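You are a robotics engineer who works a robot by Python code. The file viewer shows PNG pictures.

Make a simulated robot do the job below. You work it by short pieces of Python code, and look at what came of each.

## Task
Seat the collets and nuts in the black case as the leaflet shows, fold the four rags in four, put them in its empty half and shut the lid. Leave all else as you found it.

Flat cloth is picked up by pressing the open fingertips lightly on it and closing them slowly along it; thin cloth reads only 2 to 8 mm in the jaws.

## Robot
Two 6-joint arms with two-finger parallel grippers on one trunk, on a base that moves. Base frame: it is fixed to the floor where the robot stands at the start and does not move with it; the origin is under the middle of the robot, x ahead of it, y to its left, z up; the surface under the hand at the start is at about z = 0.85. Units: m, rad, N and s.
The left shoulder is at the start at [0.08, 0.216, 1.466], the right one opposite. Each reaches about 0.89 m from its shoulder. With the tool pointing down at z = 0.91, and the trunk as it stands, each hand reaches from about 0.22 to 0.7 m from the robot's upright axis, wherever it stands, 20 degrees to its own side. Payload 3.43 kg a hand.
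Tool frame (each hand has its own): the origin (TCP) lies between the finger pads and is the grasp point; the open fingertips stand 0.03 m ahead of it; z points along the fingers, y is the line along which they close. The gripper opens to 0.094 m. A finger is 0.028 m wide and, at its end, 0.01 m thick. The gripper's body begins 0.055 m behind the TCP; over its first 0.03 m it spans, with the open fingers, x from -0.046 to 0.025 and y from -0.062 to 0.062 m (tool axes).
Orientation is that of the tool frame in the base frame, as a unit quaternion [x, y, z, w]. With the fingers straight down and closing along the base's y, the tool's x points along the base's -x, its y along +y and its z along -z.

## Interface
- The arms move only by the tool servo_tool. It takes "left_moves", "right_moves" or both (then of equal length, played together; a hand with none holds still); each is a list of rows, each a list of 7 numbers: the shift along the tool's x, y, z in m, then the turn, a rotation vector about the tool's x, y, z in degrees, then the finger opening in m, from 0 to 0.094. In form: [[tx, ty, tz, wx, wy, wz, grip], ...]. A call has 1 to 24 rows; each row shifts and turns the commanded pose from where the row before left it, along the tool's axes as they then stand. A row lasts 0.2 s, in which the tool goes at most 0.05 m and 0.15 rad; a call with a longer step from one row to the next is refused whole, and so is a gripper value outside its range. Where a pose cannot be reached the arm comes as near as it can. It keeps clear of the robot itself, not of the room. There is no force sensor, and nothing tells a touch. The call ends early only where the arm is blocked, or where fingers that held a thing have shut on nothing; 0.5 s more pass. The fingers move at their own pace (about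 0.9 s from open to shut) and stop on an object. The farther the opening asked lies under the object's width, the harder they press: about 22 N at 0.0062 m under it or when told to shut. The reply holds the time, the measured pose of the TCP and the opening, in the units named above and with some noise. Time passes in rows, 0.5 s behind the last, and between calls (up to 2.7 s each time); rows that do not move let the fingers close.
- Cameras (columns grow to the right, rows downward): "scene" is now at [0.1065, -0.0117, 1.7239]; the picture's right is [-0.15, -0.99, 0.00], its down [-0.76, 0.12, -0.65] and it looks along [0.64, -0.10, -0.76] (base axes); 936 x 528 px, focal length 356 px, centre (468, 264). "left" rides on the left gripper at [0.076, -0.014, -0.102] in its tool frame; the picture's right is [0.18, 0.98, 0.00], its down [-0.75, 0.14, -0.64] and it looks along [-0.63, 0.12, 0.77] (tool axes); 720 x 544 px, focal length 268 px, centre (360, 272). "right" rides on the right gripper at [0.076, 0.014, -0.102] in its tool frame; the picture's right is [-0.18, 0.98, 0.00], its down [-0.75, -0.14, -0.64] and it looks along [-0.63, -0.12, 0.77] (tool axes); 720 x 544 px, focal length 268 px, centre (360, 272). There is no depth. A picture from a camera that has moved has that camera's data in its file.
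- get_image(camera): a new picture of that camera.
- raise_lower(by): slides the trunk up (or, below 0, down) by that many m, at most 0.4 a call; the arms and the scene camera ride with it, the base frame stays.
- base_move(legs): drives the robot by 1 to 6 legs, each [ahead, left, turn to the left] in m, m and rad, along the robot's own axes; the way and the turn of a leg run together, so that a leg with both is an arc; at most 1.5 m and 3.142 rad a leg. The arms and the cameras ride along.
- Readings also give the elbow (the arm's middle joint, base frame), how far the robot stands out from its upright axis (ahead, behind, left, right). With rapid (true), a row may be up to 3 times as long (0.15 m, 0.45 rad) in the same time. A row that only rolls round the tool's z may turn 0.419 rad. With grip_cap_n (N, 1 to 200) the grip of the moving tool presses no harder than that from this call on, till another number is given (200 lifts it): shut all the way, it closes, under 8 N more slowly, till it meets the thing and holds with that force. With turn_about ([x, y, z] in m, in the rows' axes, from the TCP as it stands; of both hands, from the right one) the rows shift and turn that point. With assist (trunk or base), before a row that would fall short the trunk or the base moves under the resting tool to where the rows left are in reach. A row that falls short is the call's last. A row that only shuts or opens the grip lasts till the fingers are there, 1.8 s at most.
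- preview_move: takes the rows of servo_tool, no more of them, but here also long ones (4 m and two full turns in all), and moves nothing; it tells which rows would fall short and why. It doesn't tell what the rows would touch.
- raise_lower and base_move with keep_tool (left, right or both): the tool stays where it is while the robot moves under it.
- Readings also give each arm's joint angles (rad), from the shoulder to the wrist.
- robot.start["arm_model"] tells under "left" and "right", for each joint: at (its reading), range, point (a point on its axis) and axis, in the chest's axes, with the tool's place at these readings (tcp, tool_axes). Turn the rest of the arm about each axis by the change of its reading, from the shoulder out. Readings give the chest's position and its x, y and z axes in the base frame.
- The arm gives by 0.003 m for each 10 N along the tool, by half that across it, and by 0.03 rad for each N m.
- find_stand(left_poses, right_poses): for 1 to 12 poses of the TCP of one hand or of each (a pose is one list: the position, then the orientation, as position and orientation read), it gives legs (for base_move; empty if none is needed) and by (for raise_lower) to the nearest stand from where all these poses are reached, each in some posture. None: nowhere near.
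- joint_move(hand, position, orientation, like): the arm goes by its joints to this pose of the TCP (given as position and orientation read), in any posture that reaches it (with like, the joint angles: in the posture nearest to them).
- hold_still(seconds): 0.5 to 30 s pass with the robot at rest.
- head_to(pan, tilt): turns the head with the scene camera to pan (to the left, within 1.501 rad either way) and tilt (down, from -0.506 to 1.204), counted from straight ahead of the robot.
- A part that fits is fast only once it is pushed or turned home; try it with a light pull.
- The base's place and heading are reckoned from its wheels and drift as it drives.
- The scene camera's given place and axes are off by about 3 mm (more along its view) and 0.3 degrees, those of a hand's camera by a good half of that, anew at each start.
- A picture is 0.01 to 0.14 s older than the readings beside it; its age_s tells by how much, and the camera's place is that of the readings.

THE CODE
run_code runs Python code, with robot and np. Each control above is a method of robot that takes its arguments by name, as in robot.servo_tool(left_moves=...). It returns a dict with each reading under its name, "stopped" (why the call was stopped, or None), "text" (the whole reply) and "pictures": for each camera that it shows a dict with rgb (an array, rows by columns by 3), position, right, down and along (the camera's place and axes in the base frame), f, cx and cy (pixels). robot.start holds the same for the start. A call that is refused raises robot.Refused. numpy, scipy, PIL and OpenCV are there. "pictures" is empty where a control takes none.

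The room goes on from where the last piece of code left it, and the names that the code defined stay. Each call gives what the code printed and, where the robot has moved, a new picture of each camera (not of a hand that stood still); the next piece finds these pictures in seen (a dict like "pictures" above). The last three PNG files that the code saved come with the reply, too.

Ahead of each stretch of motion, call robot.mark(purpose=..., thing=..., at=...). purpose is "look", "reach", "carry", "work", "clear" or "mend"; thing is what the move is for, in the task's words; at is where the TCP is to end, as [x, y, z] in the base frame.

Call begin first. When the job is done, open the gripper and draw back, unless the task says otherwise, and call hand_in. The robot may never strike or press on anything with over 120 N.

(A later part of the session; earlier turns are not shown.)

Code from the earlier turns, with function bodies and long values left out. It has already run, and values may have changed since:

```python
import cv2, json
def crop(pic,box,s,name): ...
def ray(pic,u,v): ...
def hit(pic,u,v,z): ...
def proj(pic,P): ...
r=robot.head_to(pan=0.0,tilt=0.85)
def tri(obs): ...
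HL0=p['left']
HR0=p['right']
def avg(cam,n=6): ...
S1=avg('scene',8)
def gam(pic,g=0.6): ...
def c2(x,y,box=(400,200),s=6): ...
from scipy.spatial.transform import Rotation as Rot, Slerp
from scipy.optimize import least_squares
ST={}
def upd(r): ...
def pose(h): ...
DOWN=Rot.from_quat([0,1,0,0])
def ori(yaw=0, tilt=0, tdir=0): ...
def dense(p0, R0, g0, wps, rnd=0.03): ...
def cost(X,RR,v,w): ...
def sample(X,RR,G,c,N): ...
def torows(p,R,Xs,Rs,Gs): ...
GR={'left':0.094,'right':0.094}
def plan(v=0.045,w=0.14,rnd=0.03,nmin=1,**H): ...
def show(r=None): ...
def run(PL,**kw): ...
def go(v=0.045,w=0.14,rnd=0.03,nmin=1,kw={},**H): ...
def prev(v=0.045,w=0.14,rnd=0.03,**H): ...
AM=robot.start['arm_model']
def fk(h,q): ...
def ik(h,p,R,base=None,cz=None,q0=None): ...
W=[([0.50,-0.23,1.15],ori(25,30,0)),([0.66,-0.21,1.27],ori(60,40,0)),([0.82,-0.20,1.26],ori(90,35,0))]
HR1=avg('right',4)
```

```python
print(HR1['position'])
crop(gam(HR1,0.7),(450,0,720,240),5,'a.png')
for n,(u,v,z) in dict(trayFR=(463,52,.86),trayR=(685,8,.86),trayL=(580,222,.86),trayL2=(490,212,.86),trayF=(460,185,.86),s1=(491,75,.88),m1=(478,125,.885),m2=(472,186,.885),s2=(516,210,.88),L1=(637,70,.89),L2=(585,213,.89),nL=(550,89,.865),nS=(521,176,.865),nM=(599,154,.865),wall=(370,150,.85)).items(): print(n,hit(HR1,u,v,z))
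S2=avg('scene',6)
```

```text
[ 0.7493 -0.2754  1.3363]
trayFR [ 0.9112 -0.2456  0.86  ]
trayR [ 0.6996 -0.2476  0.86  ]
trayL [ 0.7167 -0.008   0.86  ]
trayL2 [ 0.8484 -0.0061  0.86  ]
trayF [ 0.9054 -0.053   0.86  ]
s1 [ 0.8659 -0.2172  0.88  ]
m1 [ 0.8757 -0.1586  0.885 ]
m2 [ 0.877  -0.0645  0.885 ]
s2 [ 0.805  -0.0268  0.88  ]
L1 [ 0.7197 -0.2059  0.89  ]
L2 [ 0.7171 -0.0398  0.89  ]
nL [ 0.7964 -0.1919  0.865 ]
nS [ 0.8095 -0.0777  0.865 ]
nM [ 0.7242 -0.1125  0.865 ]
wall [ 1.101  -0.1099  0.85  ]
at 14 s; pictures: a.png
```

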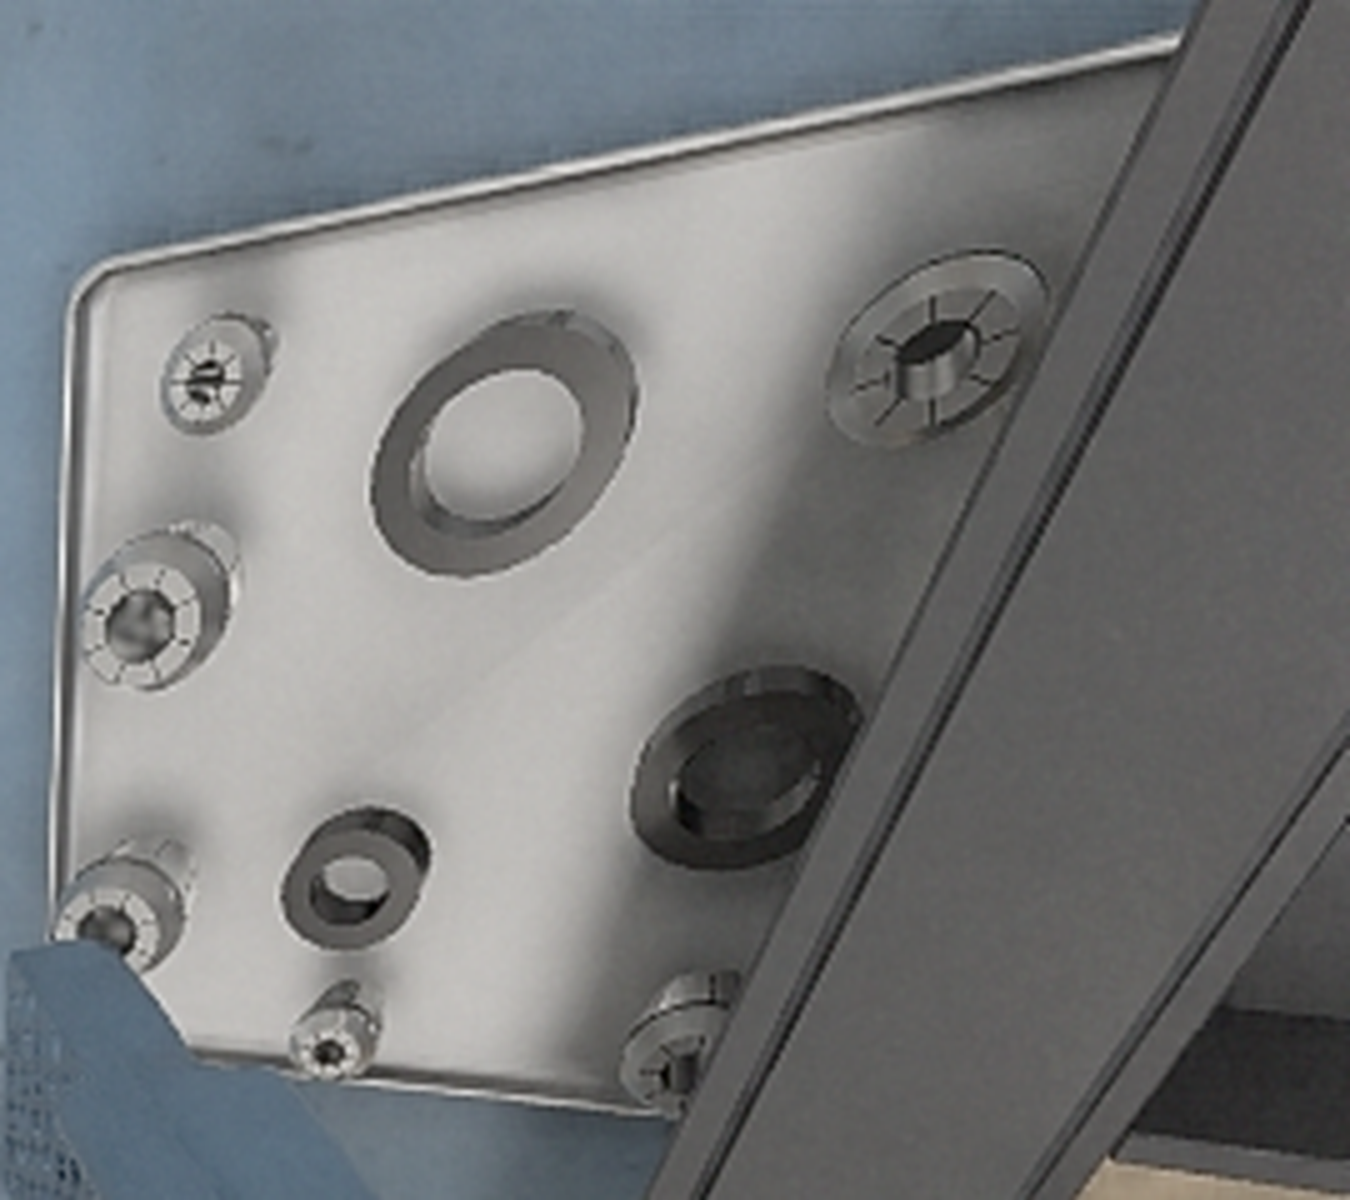

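```python
HL1=avg('left',6)
crop(gam(HR1,0.6),(540,0,720,400),3,'a.png')
crop(gam(S2,0.6),(460,210,530,250),16,'b.png')
crop(gam(HR0,0.6),(520,150,720,400),5,'c.png')
# lid top-face edges: intersect the planes seen from head and hand
def plane(pic,a,b):
    o,d1=ray(pic,*a);_,d2=ray(pic,*b);n=np.cross(d1,d2);return o,n/np.linalg.norm(n)
def onplane(pic,uv,pl):
    o,d=ray(pic,*uv);return o+d*((pl[0]-o)@pl[1])/(d@pl[1])
plb=plane(HR1,(689,0),(562,282));plf=plane(HR1,(720,150),(599,333))
print('back',onplane(S1,c2(36,172),plb),onplane(S1,c2(1080,197),plb))
print('front',onplane(S1,c2(24,212),plf),onplane(S1,c2(1094,240),plf))
```

```text
back [0.7402 0.1491 1.1365] [ 0.7279 -0.2693  1.134 ]
front [0.7048 0.1481 1.1484] [ 0.6958 -0.2662  1.1417]
at 14 s; pictures: a.png, b.png, c.png
```

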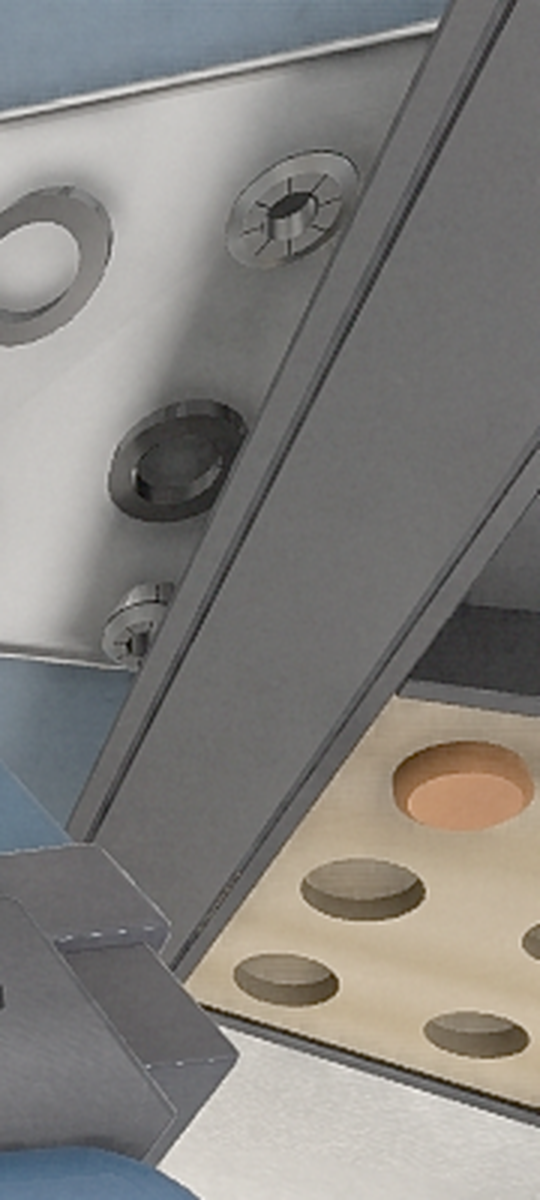

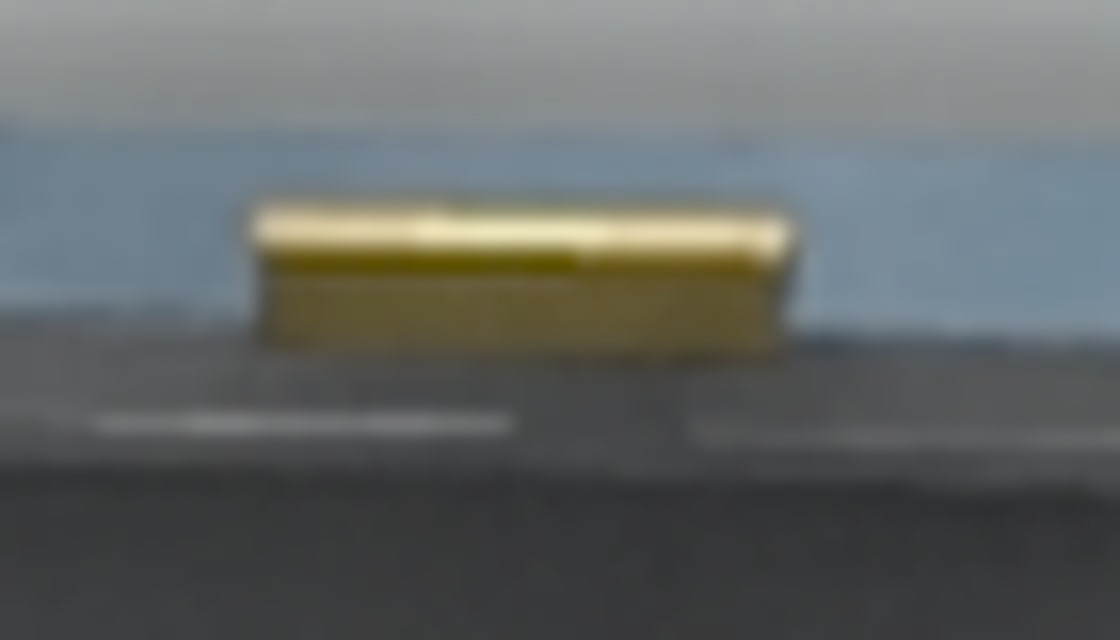

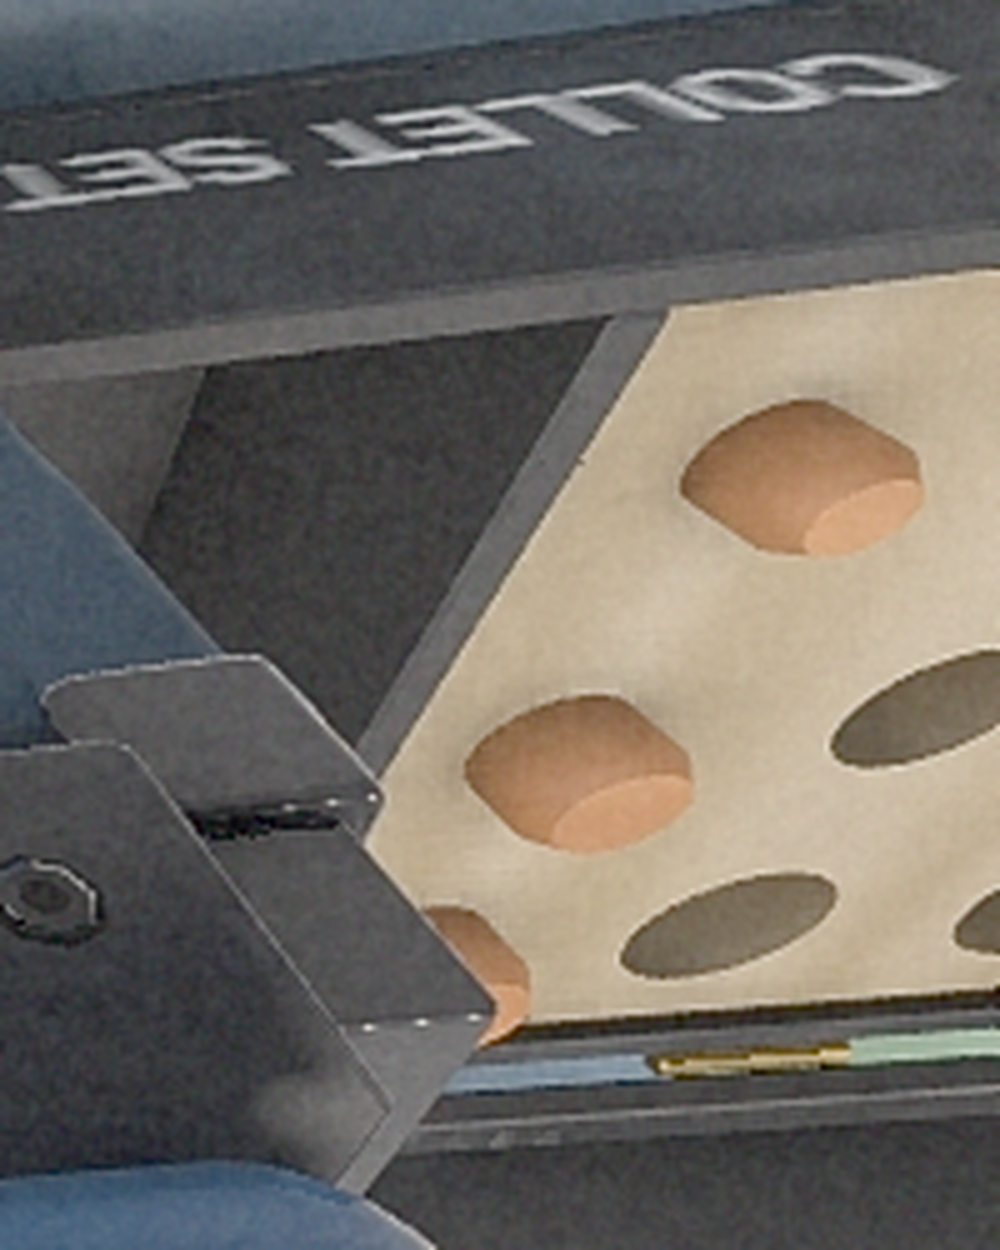

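```python
print('hinge',tri([(S1,c2(252,636)),(HR0,c2(752,1058,(520,150),5))]))
print('hingeR',hit(S1,*c2(820,655),0.922))
A3=lambda x,y:c2(x,y,(540,0),3)
C5=lambda x,y:c2(x,y,(520,150),5)
print('hole L mid',tri([(S1,c2(296,731)),(HR1,A3(363,889))]))
print('hole L left',tri([(S1,c2(145,726)),(HR1,A3(286,979))]))
print('hole M mid',tri([(S1,c2(284,867)),(HR0,C5(728,926))]))
print('hole S mid',tri([(S1,c2(271,1019)),(HL0,(216.5,176))]))
print('pegtop S',tri([(S1,c2(438,1006)),(HR0,C5(863,517))]))
print('pegtop M',tri([(S1,c2(443,855)),(HR0,C5(622,813))]))
print('pegtop L',tri([(S1,c2(448,713)),(HR1,A3(463,801))]))
print('div near',tri([(S1,c2(523,1103)),(HR0,C5(670,308))]))
print('NR top',tri([(S2,(581.5,391.5)),(HR0,(353,241))]))
B16=lambda x,y:c2(x,y,(460,210),16)
for z in(1.15,1.16,1.165,1.17,1.18): 
    a,b=hit(S2,*B16(255,238),z),hit(S2,*B16(792,246),z);print(z,a,b,np.linalg.norm(a-b))
print('tab root',hit(S2,*B16(262,352),1.139),hit(S2,*B16(780,362),1.139))
crop(gam(S2,0.6),(390,290,600,415),6,'a.png')
crop(gam(HL1,0.7),(0,60,420,360),3,'b.png')
```

```text
hinge (array([0.6527, 0.0698, 0.9345]), [array([-0.3,  0.4]), array([-0.8,  1. ])])
hingeR [ 0.6521 -0.1863  0.922 ]
hole L mid (array([0.609 , 0.0484, 0.9276]), [array([-0.1, -0. ]), array([ 0.1, -0.1])])
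hole L left (array([0.6118, 0.1143, 0.9272]), [array([-0., -0.]), array([ 0., -0.])])
hole M mid (array([0.5627, 0.0378, 0.9338]), [array([ 5.4, -8.2]), array([ 17.8, -21. ])])
hole S mid (array([0.4812, 0.0544, 0.9164]), [array([-0. ,  0.2]), array([-0. ,  0.6])])
pegtop S (array([ 0.4734, -0.0119,  0.9451]), [array([-0. ,  0.1]), array([-0.3,  0.5])])
pegtop M (array([ 0.5385, -0.0145,  0.9449]), [array([-0.1,  0.2]), array([-0.4,  0.6])])
pegtop L (array([ 0.6071, -0.0173,  0.9453]), [array([-0.1, -0.1]), array([ 0.4, -0.2])])
div near (array([ 0.4394, -0.0441,  0.9339]), [array([-0. ,  0.1]), array([-0.2,  0.4])])
NR top (array([ 0.4144, -0.25  ,  0.9507]), [array([-0.2,  0.2]), array([-0.7,  0.8])])
1.15 [ 0.7385 -0.0196  1.15  ] [ 0.7366 -0.0995  1.15  ] 0.0799199096034403
1.16 [ 0.7275 -0.0193  1.16  ] [ 0.7257 -0.0978  1.16  ] 0.0785312057006872
1.165 [ 0.722  -0.0191  1.165 ] [ 0.7203 -0.0969  1.165 ] 0.07783685374931064
1.17 [ 0.7166 -0.0189  1.17  ] [ 0.7148 -0.096   1.17  ] 0.07714250179793411
1.18 [ 0.7056 -0.0186  1.18  ] [ 0.7039 -0.0943  1.18  ] 0.07575379789518102
tab root [ 0.7255 -0.0206  1.139 ] [ 0.7233 -0.0976  1.139 ]
at 14 s; pictures: a.png, b.png
```

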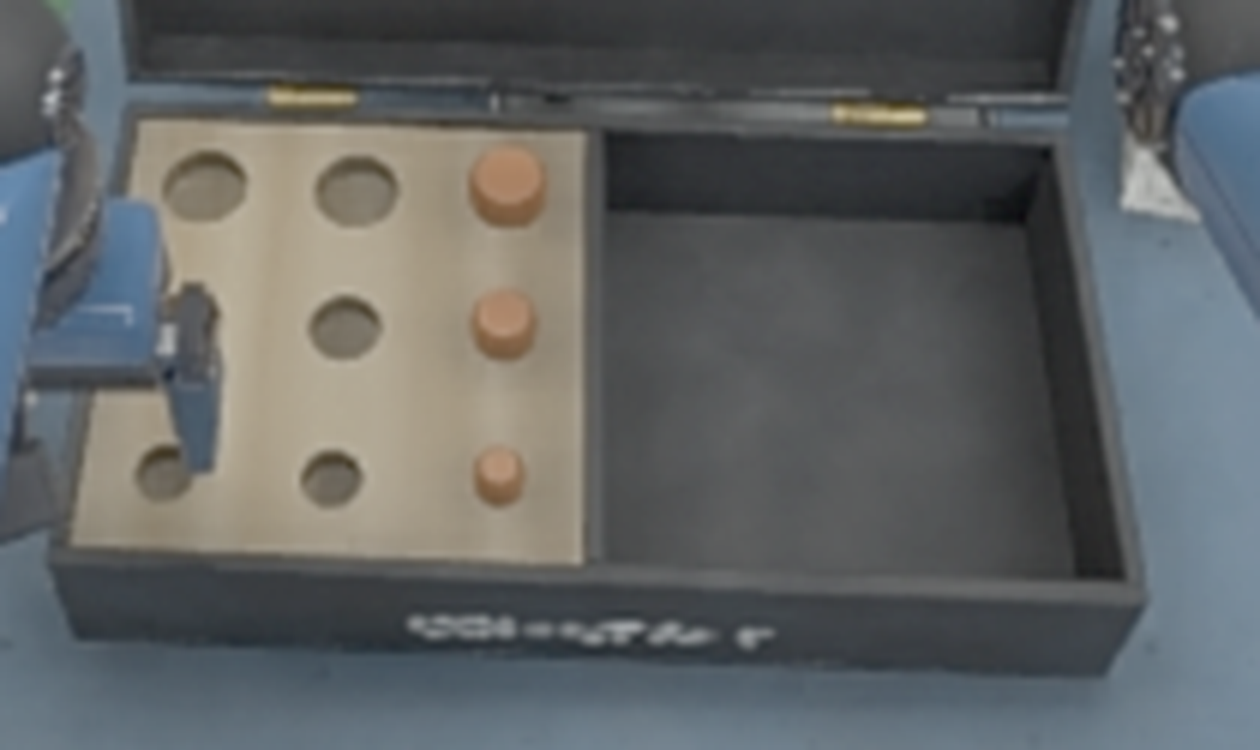

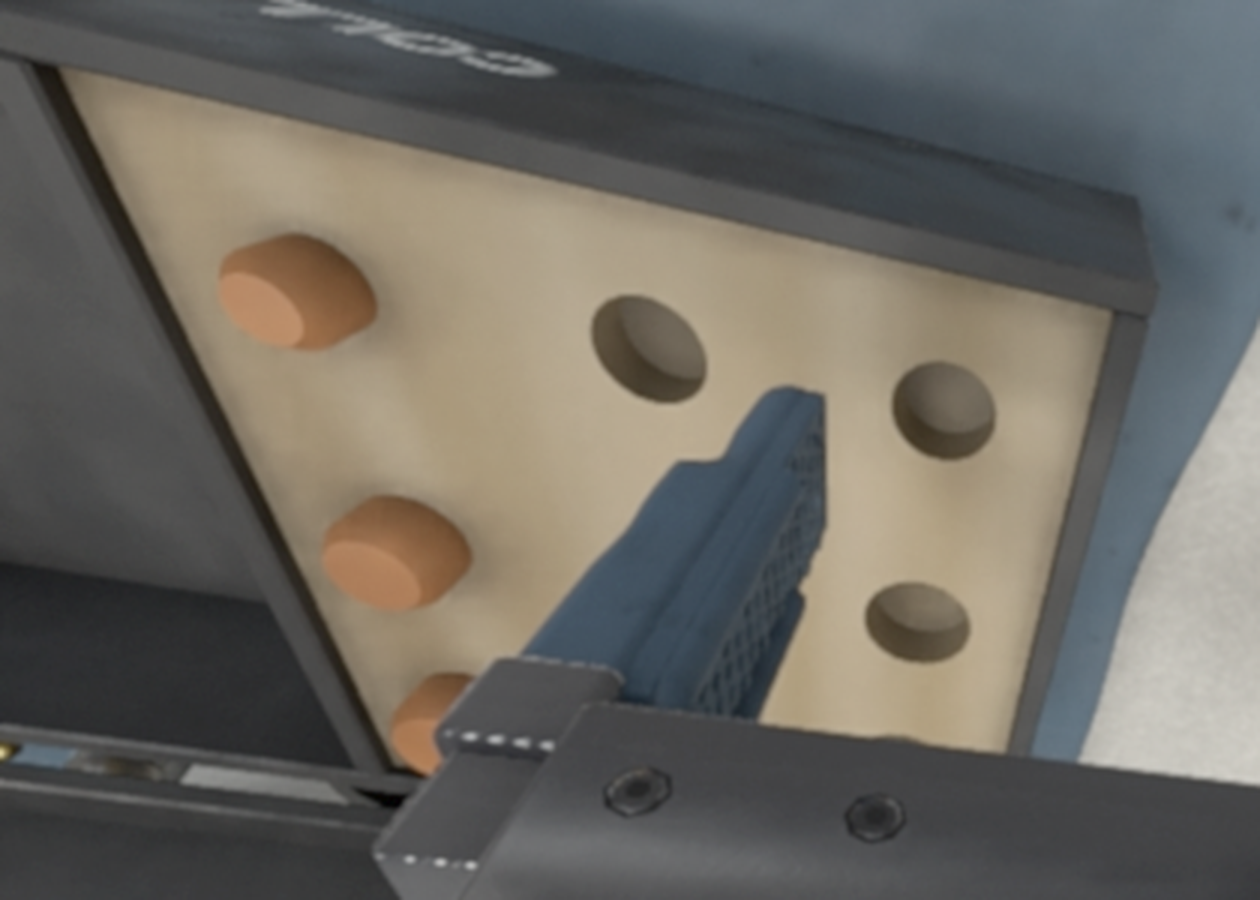

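```python
HC=np.array([0.648,-0.057,0.934]);CY=-2.06
def cax(): a=np.radians(CY);return np.array([np.cos(a),np.sin(a),0]),np.array([-np.sin(a),np.cos(a),0])
def bar(ang,r=0.238):
    ex,ey=cax();a=np.radians(ang);return HC-ex*r*np.cos(a)+np.array([0,0,r*np.sin(a)])
def lidpose(ang,tilt,back=0.018,r=0.238):
    R=ori(CY,tilt,CY);return bar(ang,r)-R.apply([0,0,back]),R
for a,t in[(110,20),(90,27),(70,33),(50,37),(30,38),(6,35)]:
    P,R=lidpose(a,t);q,e,pts=ik('right',P,R);print(a,P,q,round(e,4),'elbow',pts[3])
Ppre,Rpre=lidpose(110,20,0.075)
print(ik('right',Ppre,Rpre)[:2])
WR=[(Ppre+[0.03,-0.03,0.03],ori(25,27,0)),(Ppre,Rpre)]
WL=[([0.44,0.38,1.06],ori(0,20,20))]
print(ik('left',*WL[0])[:2])
prev(right=WR,left=WL,rnd=0.05)
```

```text
110 [ 0.7232 -0.0597  1.1746] [-0.2709  0.8485  0.      1.2002 -0.1038 -1.7141  0.2726] 0.0 elbow [ 0.3649 -0.1366  1.2538]
90 [ 0.6398 -0.0567  1.188 ] [-0.3355  0.5949  0.      1.7064 -0.1714 -1.8541  0.2839] 0.0 elbow [ 0.3001 -0.1389  1.1862]
70 [ 0.5569 -0.0537  1.1727] [-0.4269  0.3477  0.      2.0435 -0.255  -1.8558  0.3215] 0.0 elbow [ 0.2234 -0.1501  1.1375]
50 [ 0.4843 -0.0511  1.1307] [-0.5414  0.0882  0.      2.2212 -0.3382 -1.7363  0.4201] 0.0 elbow [ 0.1382 -0.1801  1.1078]
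30 [ 0.4309 -0.0492  1.0672] [-0.6497 -0.1302  0.      2.2261 -0.3993 -1.5532  0.5783] 0.0 elbow [ 0.0709 -0.2217  1.1014]
6 [ 0.4011 -0.0481  0.9736] [-0.7    -0.2416  0.      2.0432 -0.4053 -1.3419  0.7335] 0.0 elbow [ 0.0403 -0.248   1.1048]
(array([-0.2811,  0.8684,  0.    ,  1.3456, -0.1113, -1.8793,  0.2632]), np.float64(6.317322338008746e-09))
(array([ 0.4469,  0.0159,  0.    ,  2.1549,  0.0338, -1.8233, -0.4307]), np.float64(1.7984138872074922e-11))
12 every row is in reach
at 14 s; pictures: scene
```

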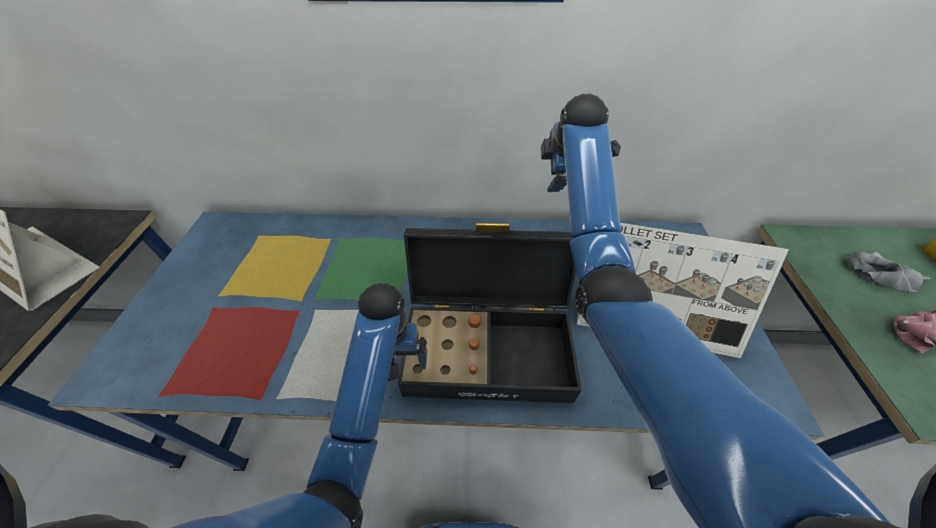

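```python
robot.mark(purpose="reach",thing="lid tab",at=list(map(float,Ppre)))
go(right=WR,left=WL,rnd=0.05);show()
HR2=avg('right',4);S3=avg('scene',6)
im=gam(HR2,0.7).copy()
ex,ey=cax()
for s in(-1,1):
    uv=proj(HR2,bar(109.9)+ey*0.039*s);print(uv);cv2.circle(im,tuple(np.round(uv).astype(int)),2,(255,0,0),-1)
crop(im,(200,80,560,350),3.5,'a.png')
crop(gam(S3,0.6),(390,290,600,415),6,'b.png')
```

```text
left [0.4406 0.3801 1.0596] z [ 0.317  0.114 -0.941] y [-0.017  0.993  0.115] w 0.094 q [0.447, 0.019, 0.0, 2.152, 0.035, -1.829, -0.431]
right [ 0.7037 -0.0591  1.2283] z [ 0.339 -0.006 -0.941] y [0.035 0.999 0.006] w 0.094 q [-0.278, 0.867, 0.0, 1.351, -0.103, -1.887, 0.264]
t 16.6 base [-0.0002, 0.0003, -0.002] chest [0.0006, -0.0001, 1.4654] stopped None
[304.6871 203.5358]
[415.3018 183.3831]
at 17 s; pictures: scene, right, left, a.png, b.png
```

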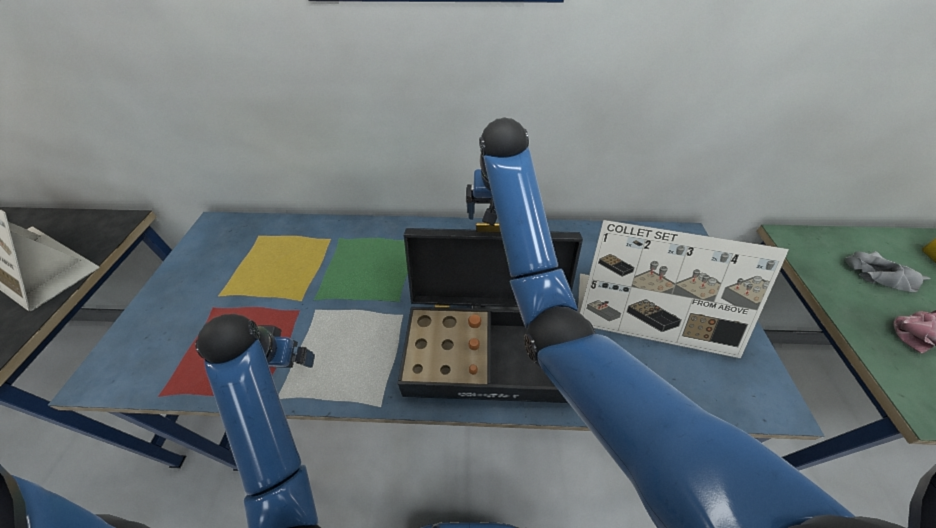

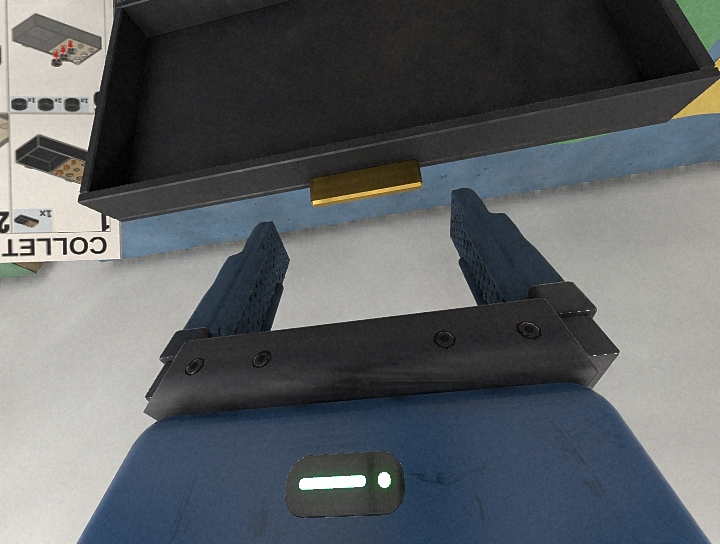

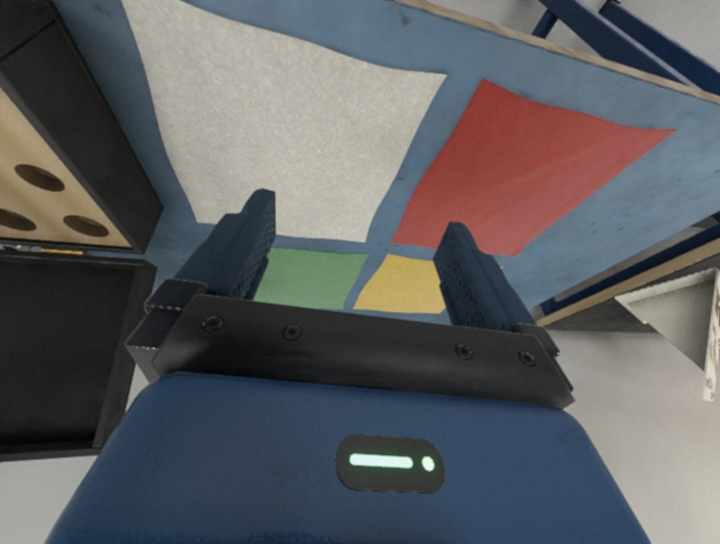

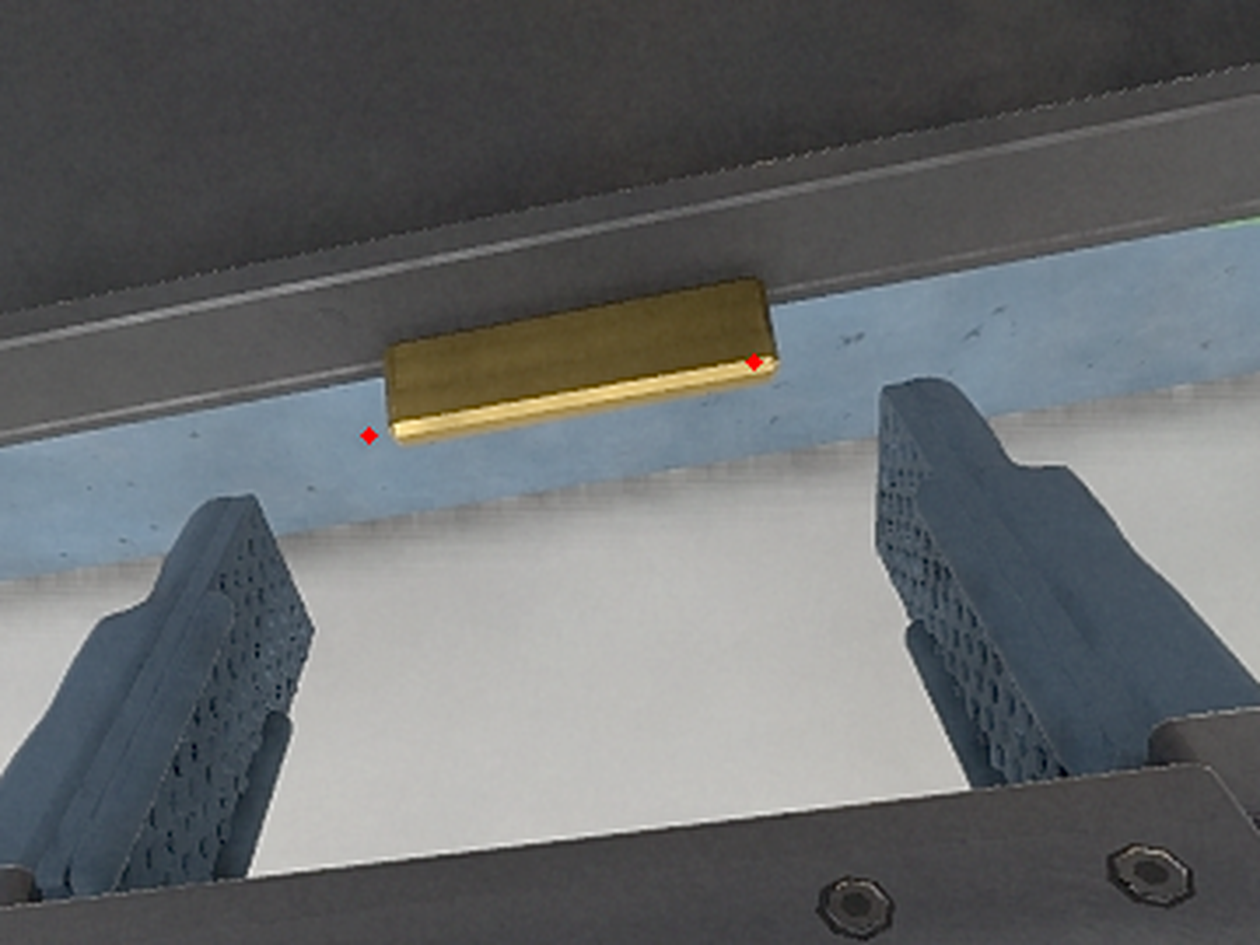

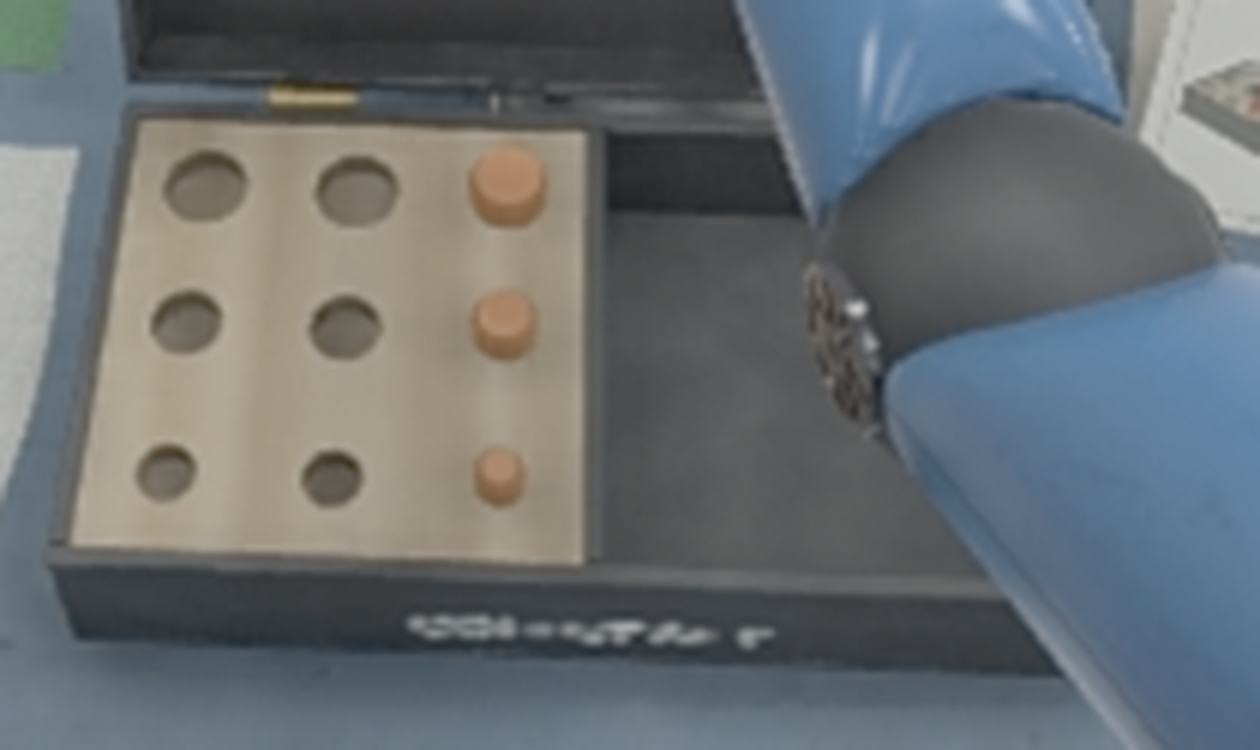

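```python
P,R=pose('right')
for sx in(1,-1):
    for sy in(-1,1): print(sx,sy,proj(HR2,P+R.apply([0.014*sx,0.047*sy,0.03])))
D=lambda x,y:c2(x,y,(200,80),3.5)
a=tri([(HR2,D(393,432)),(S2,B16(792,246))]);b=tri([(HR2,D(777,364)),(S2,B16(255,238))]);print(a,b,np.linalg.norm(a[0]-b[0]))
print(hit(HR2,*D(393,432),1.158),hit(HR2,*D(777,364),1.158))
print('lid corner R',tri([(HR2,(79,200)),(S1,c2(1094,240))]),hit(HR2,79,200,1.145),hit(HR2,93,221,1.135))
print('lid corner L',hit(HR2,719,73,1.145),hit(HR2,669,120,1.135))
crop(gam(HR2,0.8),(0,0,130,270),4,'a.png')
print(ST['stands out'])
```

```text
1 -1 [270.7283 218.7927]
1 1 [444.3906 188.6314]
-1 -1 [288.5336 258.6403]
-1 1 [443.6229 234.7511]
(array([ 0.7457, -0.1006,  1.1407]), [array([-0.2,  1. ]), array([-0.2,  0.3])]) (array([ 0.723 , -0.0185,  1.1657]), [array([-1.1, -1.7]), array([-0.2, -0.5])]) 0.08876180152211717
[ 0.7287 -0.0936  1.158 ] [ 0.7319 -0.0165  1.158 ]
lid corner R (array([ 0.6998, -0.268 ,  1.1361]), [array([0.2, 1.6]), array([-0.2,  0.5])]) [ 0.693  -0.2542  1.145 ] [ 0.7197 -0.2813  1.135 ]
lid corner L [0.7095 0.1465 1.145 ] [0.743 0.151 1.135]
[0.73, 0.33, 0.44, 0.3]
at 17 s; pictures: a.png
```

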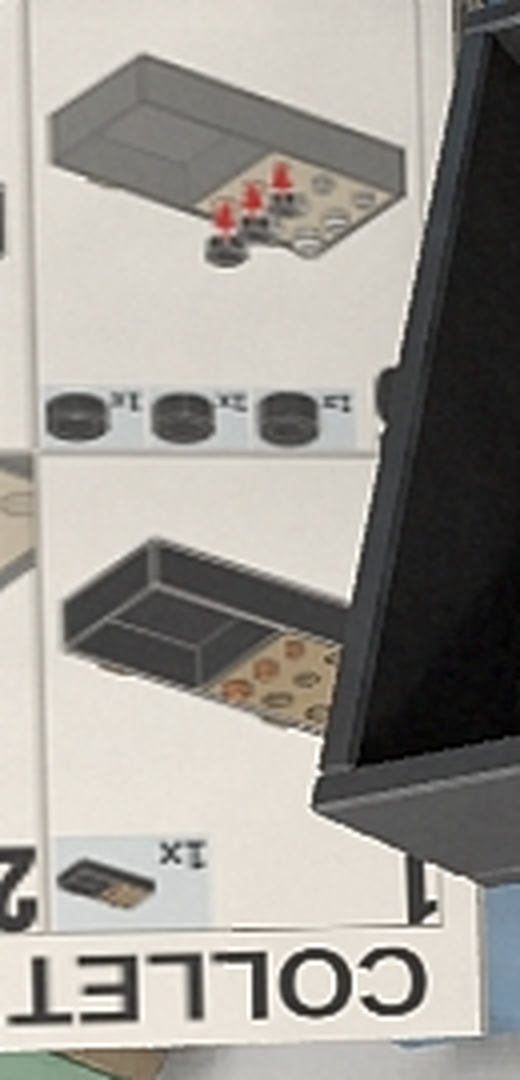

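```python
HC=np.array([0.648,-0.054,0.934]);RB=0.236
Pg,Rg=lidpose(111,20,0.019,RB)
robot.mark(purpose="reach",thing="lid tab",at=list(map(float,Pg)))
PL=plan(v=0.02,right=[(Pg,Rg)])
rows=torows(*PL['right'])+[[0,0,0,0,0,0,0.094],[0,0,0,0,0,0,0.0]]
upd(robot.servo_tool(right_moves=rows,grip_cap_n=12));GR['right']=0.0;show()
```

```text
left [0.4405 0.3798 1.0596] z [ 0.317  0.116 -0.941] y [-0.017  0.993  0.117] w 0.094 q [0.445, 0.019, 0.0, 2.152, 0.035, -1.829, -0.431]
right [ 0.7266 -0.0571  1.1721] z [ 0.342 -0.012 -0.939] y [0.036 0.999 0.   ] w 0.0799 q [-0.272, 0.855, 0.0, 1.182, -0.105, -1.702, 0.278]
t 19.4 base [-0.0002, 0.0003, -0.002] chest [0.0005, -0.0001, 1.4654] stopped None
at 19 s; pictures: scene, right
```

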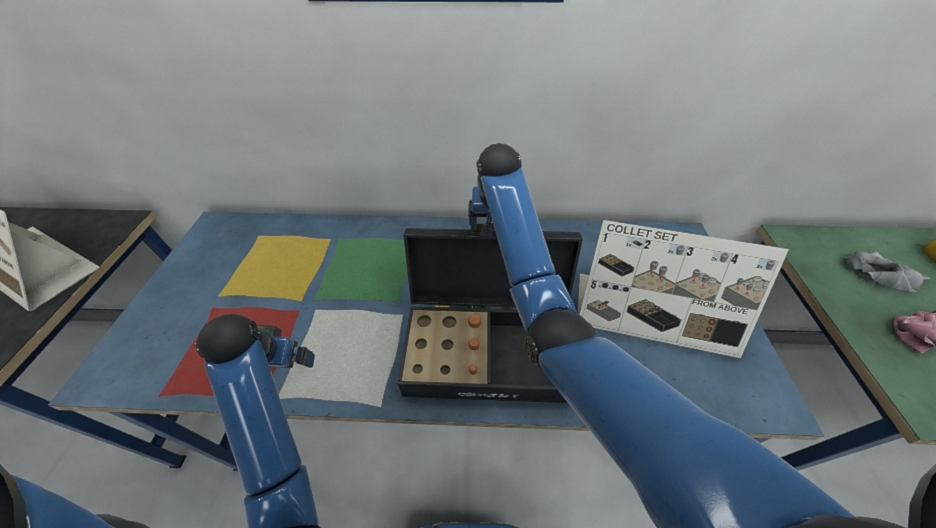

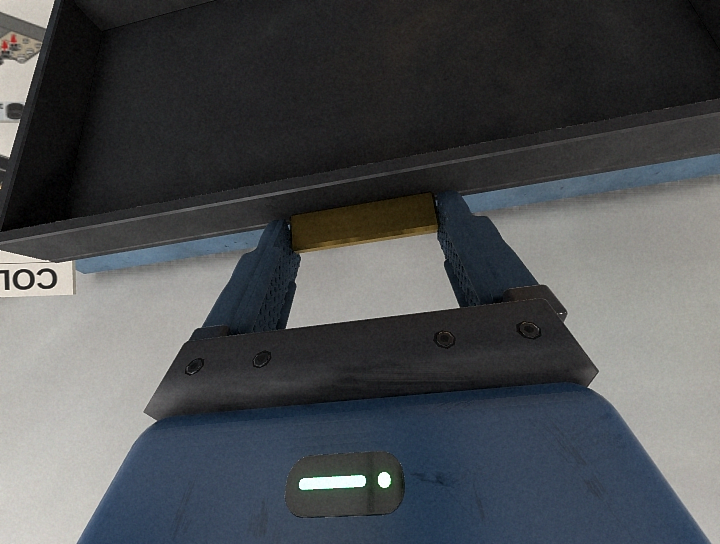

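```python
def lidtilt(a): return np.interp(a,[7,30,50,70,90,111],[40,42,42,38,30,20])
def arc(a0,a1):
    n=max(2,int(abs(a1-a0)/4)); return [lidpose(a,lidtilt(a),0.019,RB) for a in np.linspace(a0,a1,n+1)[1:]]
Wa=arc(111,14)
robot.mark(purpose="work",thing="lid (lowered to reach the collets behind it)",at=list(map(float,Wa[-1][0])))
go(right=Wa,v=0.022,rnd=0);show()
```

```text
left [0.4403 0.3807 1.0597] z [ 0.323  0.114 -0.94 ] y [-0.019  0.993  0.114] w 0.094 q [0.449, 0.016, 0.0, 2.155, 0.038, -1.822, -0.433]
right [ 0.4068 -0.0445  1.0045] z [ 0.657 -0.026 -0.753] y [ 0.039  0.999 -0.   ] w 0.08 q [-0.742, -0.255, 0.0, 2.11, -0.496, -1.332, 0.77]
t 23.7 base [-0.0001, 0.0003, -0.002] chest [0.0008, 0.0006, 1.4654] stopped None
at 24 s; pictures: scene, right
```

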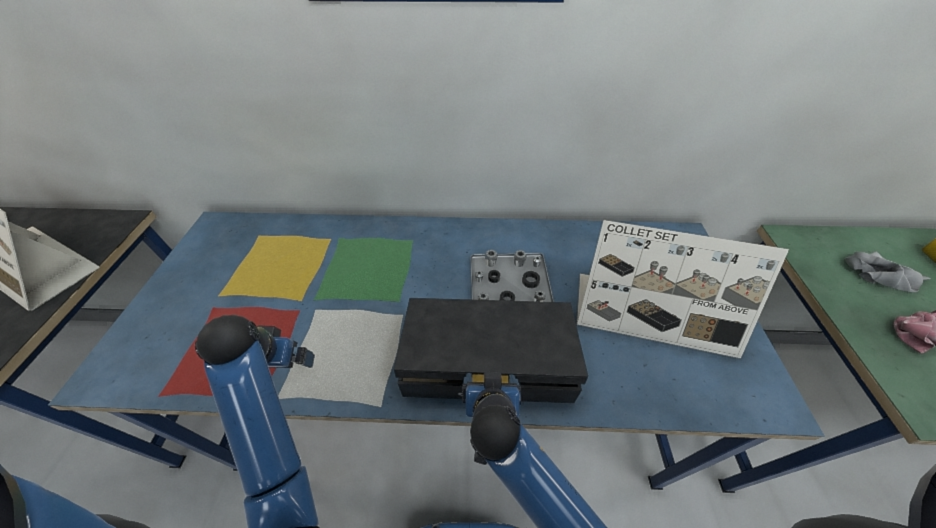

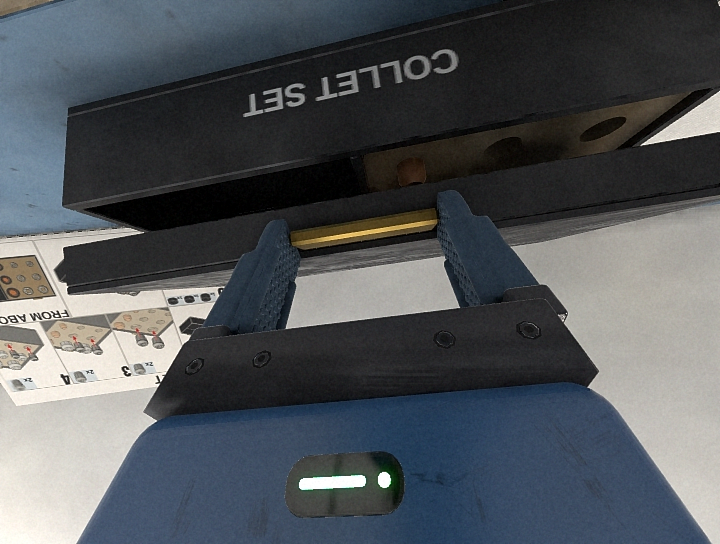

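```python
H=seen['right'];ex,ey=cax();front=(HC-ex*0.216,ex)
a=onplane(H,(365,194),front);b=onplane(H,(362,150),front);print(a,b,onplane(H,(63,207),front),onplane(H,(68,107),front),onplane(H,(64,247),front))
S4=avg('scene',8)
crop(gam(S4,0.7),(455,235,570,315),10,'a.png')
```

```text
[ 0.4324 -0.0403  0.9603] [ 0.4324 -0.0385  0.9317] [ 0.4247 -0.2543  0.9295] [ 0.4246 -0.2555  0.8483] [ 0.4248 -0.2514  0.9595]
at 24 s; pictures: a.png
```

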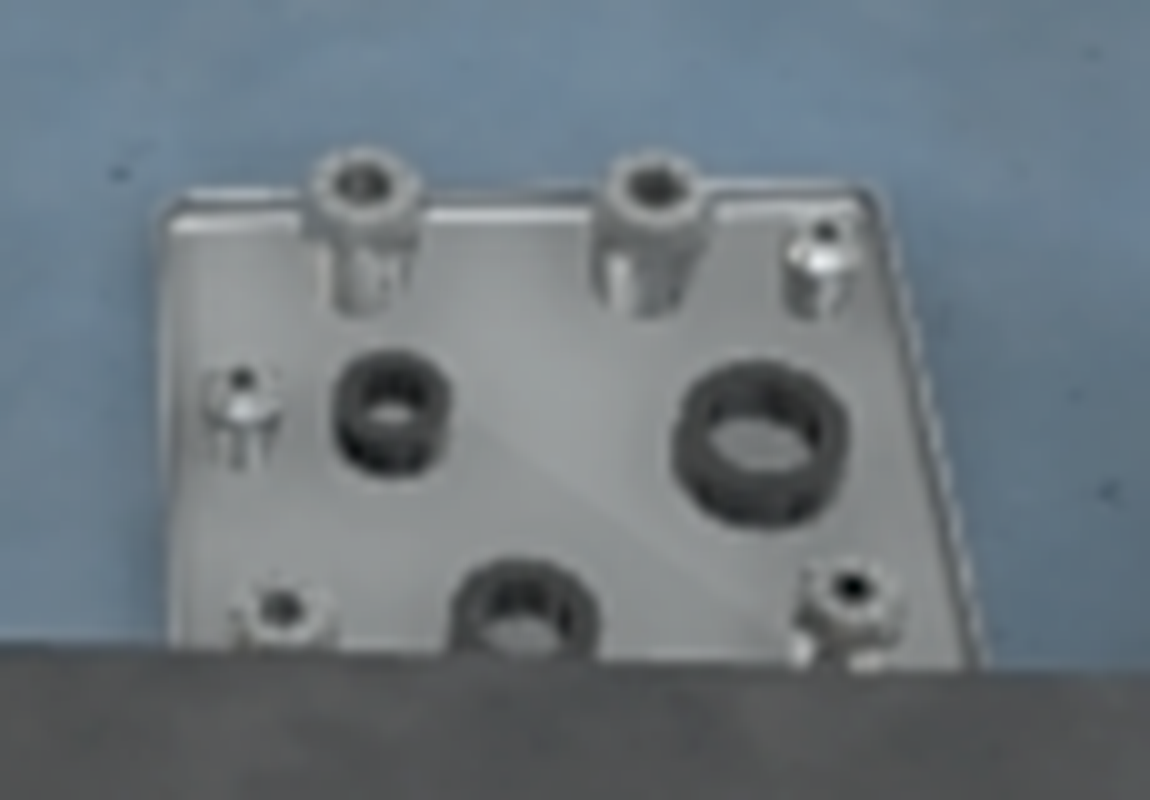

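```python
Wa=arc(14,6.2)
robot.mark(purpose="work",thing="lid (lowered to reach the collets behind it)",at=list(map(float,Wa[-1][0])))
PL=plan(v=0.01,rnd=0,right=Wa)
rows=torows(*PL['right'])+[[0,0,0,0,0,0,0.0],[0,0,0,0,0,0,0.094]]
upd(robot.servo_tool(right_moves=rows));GR['right']=0.094;show()
T=lambda x,y:c2(x,y,(455,235),10);U=lambda x,y:c2(x,y,(450,0),5)
obs=dict(farL=(T(362,183),U(108,932)),farR=(T(656,186),U(141,625)),sR=(T(826,233),U(204,381)),sL=(T(241,380),U(328,1053)),nearL=(T(283,607),U(678,1075)),nearR=(T(852,585),U(937,361)),
 nS=(T(393,395),U(350,888)),nL=(T(762,423),U(497,452)),nM=(T(526,608),U(742,781)))
PART={}
for k,(a,b) in obs.items():
    PART[k],e=tri([(S4,a),(HR1,b)]);print(k,PART[k],e)
def dia(pic,a,b,z): return np.linalg.norm(hit(pic,*a,z)-hit(pic,*b,z))
print('farR',dia(HR1,U(155,530),U(150,690),PART['farR'][2]-.005),'nearR',dia(HR1,U(985,250),U(890,448),PART['nearR'][2]-.005),'sR',dia(HR1,U(225,313),U(195,435),PART['sR'][2]-.004))
print('nL',dia(HR1,U(540,323),U(465,577),PART['nL'][2]),'nS',dia(HR1,U(365,823),U(335,950),PART['nS'][2]),'nM',dia(HR1,U(770,690),U(715,870),PART['nM'][2]))
```

```text
left [0.44   0.3803 1.0599] z [ 0.323  0.114 -0.94 ] y [-0.019  0.993  0.114] w 0.094 q [0.449, 0.016, 0.0, 2.155, 0.038, -1.822, -0.433]
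right [ 0.4008 -0.0461  0.9746] z [ 0.641 -0.021 -0.767] y [0.035 0.999 0.002] w 0.094 q [-0.742, -0.272, 0.0, 2.04, -0.489, -1.265, 0.805]
t 25.5 base [-0.0003, 0.0002, -0.002] chest [0.0003, 0.0001, 1.4654] stopped None
farL [ 0.8717 -0.0736  0.9073] [array([0.2, 0.2]), array([-0.4,  0.4])]
farR [ 0.8685 -0.165   0.9101] [array([0., 0.]), array([-0.1,  0.1])]
sR [ 0.8614 -0.2186  0.8966] [array([-0.2, -0.1]), array([ 0.3, -0.5])]
sL [ 0.8035 -0.0337  0.8939] [array([-0.1, -0.1]), array([ 0.2, -0.2])]
nearL [ 0.7155 -0.0429  0.8987] [array([-0.4, -0.3]), array([ 1. , -0.8])]
nearR [ 0.7192 -0.2066  0.903 ] [array([-0.2, -0.1]), array([ 0.6, -0.7])]
nS [ 0.8086 -0.0813  0.88  ] [array([0., 0.]), array([-0.1,  0.1])]
nL [ 0.7951 -0.1934  0.8827] [array([0.1, 0.1]), array([-0.3,  0.4])]
nM [ 0.725  -0.1159  0.8833] [array([0.1, 0. ]), array([-0.2,  0.2])]
farR 0.04050768638833713 nearR 0.03267537328469421 sR 0.025672563112242433
nL 0.052848184512026865 nS 0.03991491800656709 nM 0.04474865706587444
at 26 s; pictures: scene, right
```

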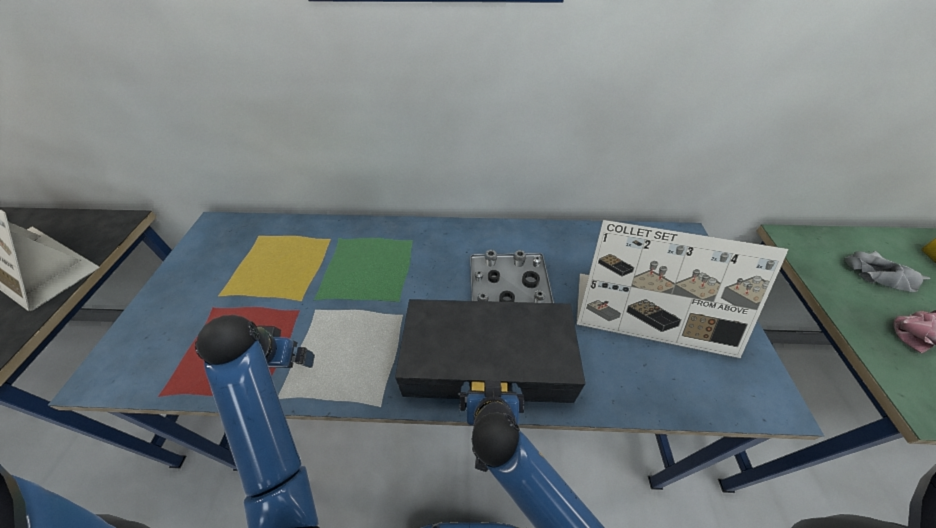

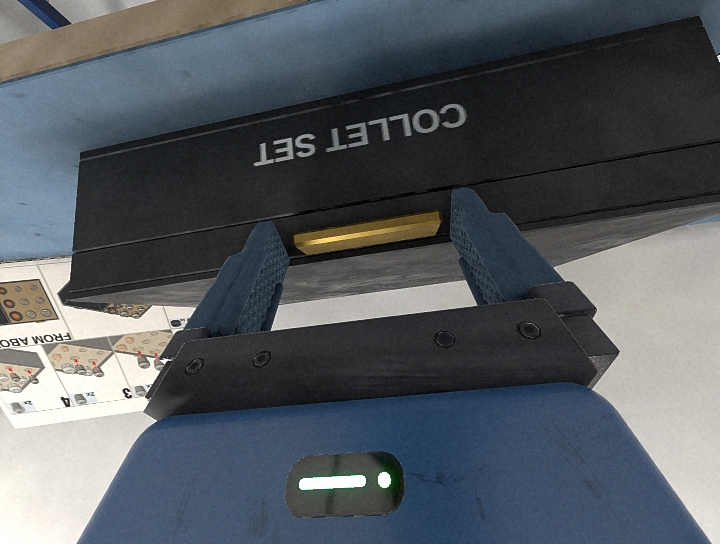

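```python
robot.mark(purpose="look",thing="collets and nuts",at=[0.4008,-0.0461,0.9746])
upd(robot.head_to(pan=-0.15,tilt=1.1))
q=DOWN.as_quat().tolist()
for x in(0.87,0.95,1.0,1.05):
    print(x,robot.find_stand(right_poses=[[x,-0.12,0.91,*q]])['text'].replace('\n',' '))
print(robot.find_stand(right_poses=[[0.872,-0.07,0.91,*q],[0.872,-0.07,1.0,*q],[0.45,-0.36,0.89,*q],[0.45,-0.36,1.0,*q],[0.72,-0.04,0.9,*q]])['text'])
```

```text
0.87 legs: [[0.225, 0.0, 0.0], [0.0, 0.0, 0.524]] by: -0.1
0.95 legs: [[0.225, 0.0, 0.0], [0.0, 0.0, 0.524]] by: -0.1
1.0 legs: [[0.225, 0.075, 0.0], [0.0, 0.0, 1.047]] by: -0.2
1.05 legs: [[0.225, 0.075, 0.0], [0.0, 0.0, 1.047]] by: -0.2
legs: [[0.225, 0.15, 0.0], [0.0, 0.0, 0.262]]
by: 0.0
at 27 s; pictures: scene
```

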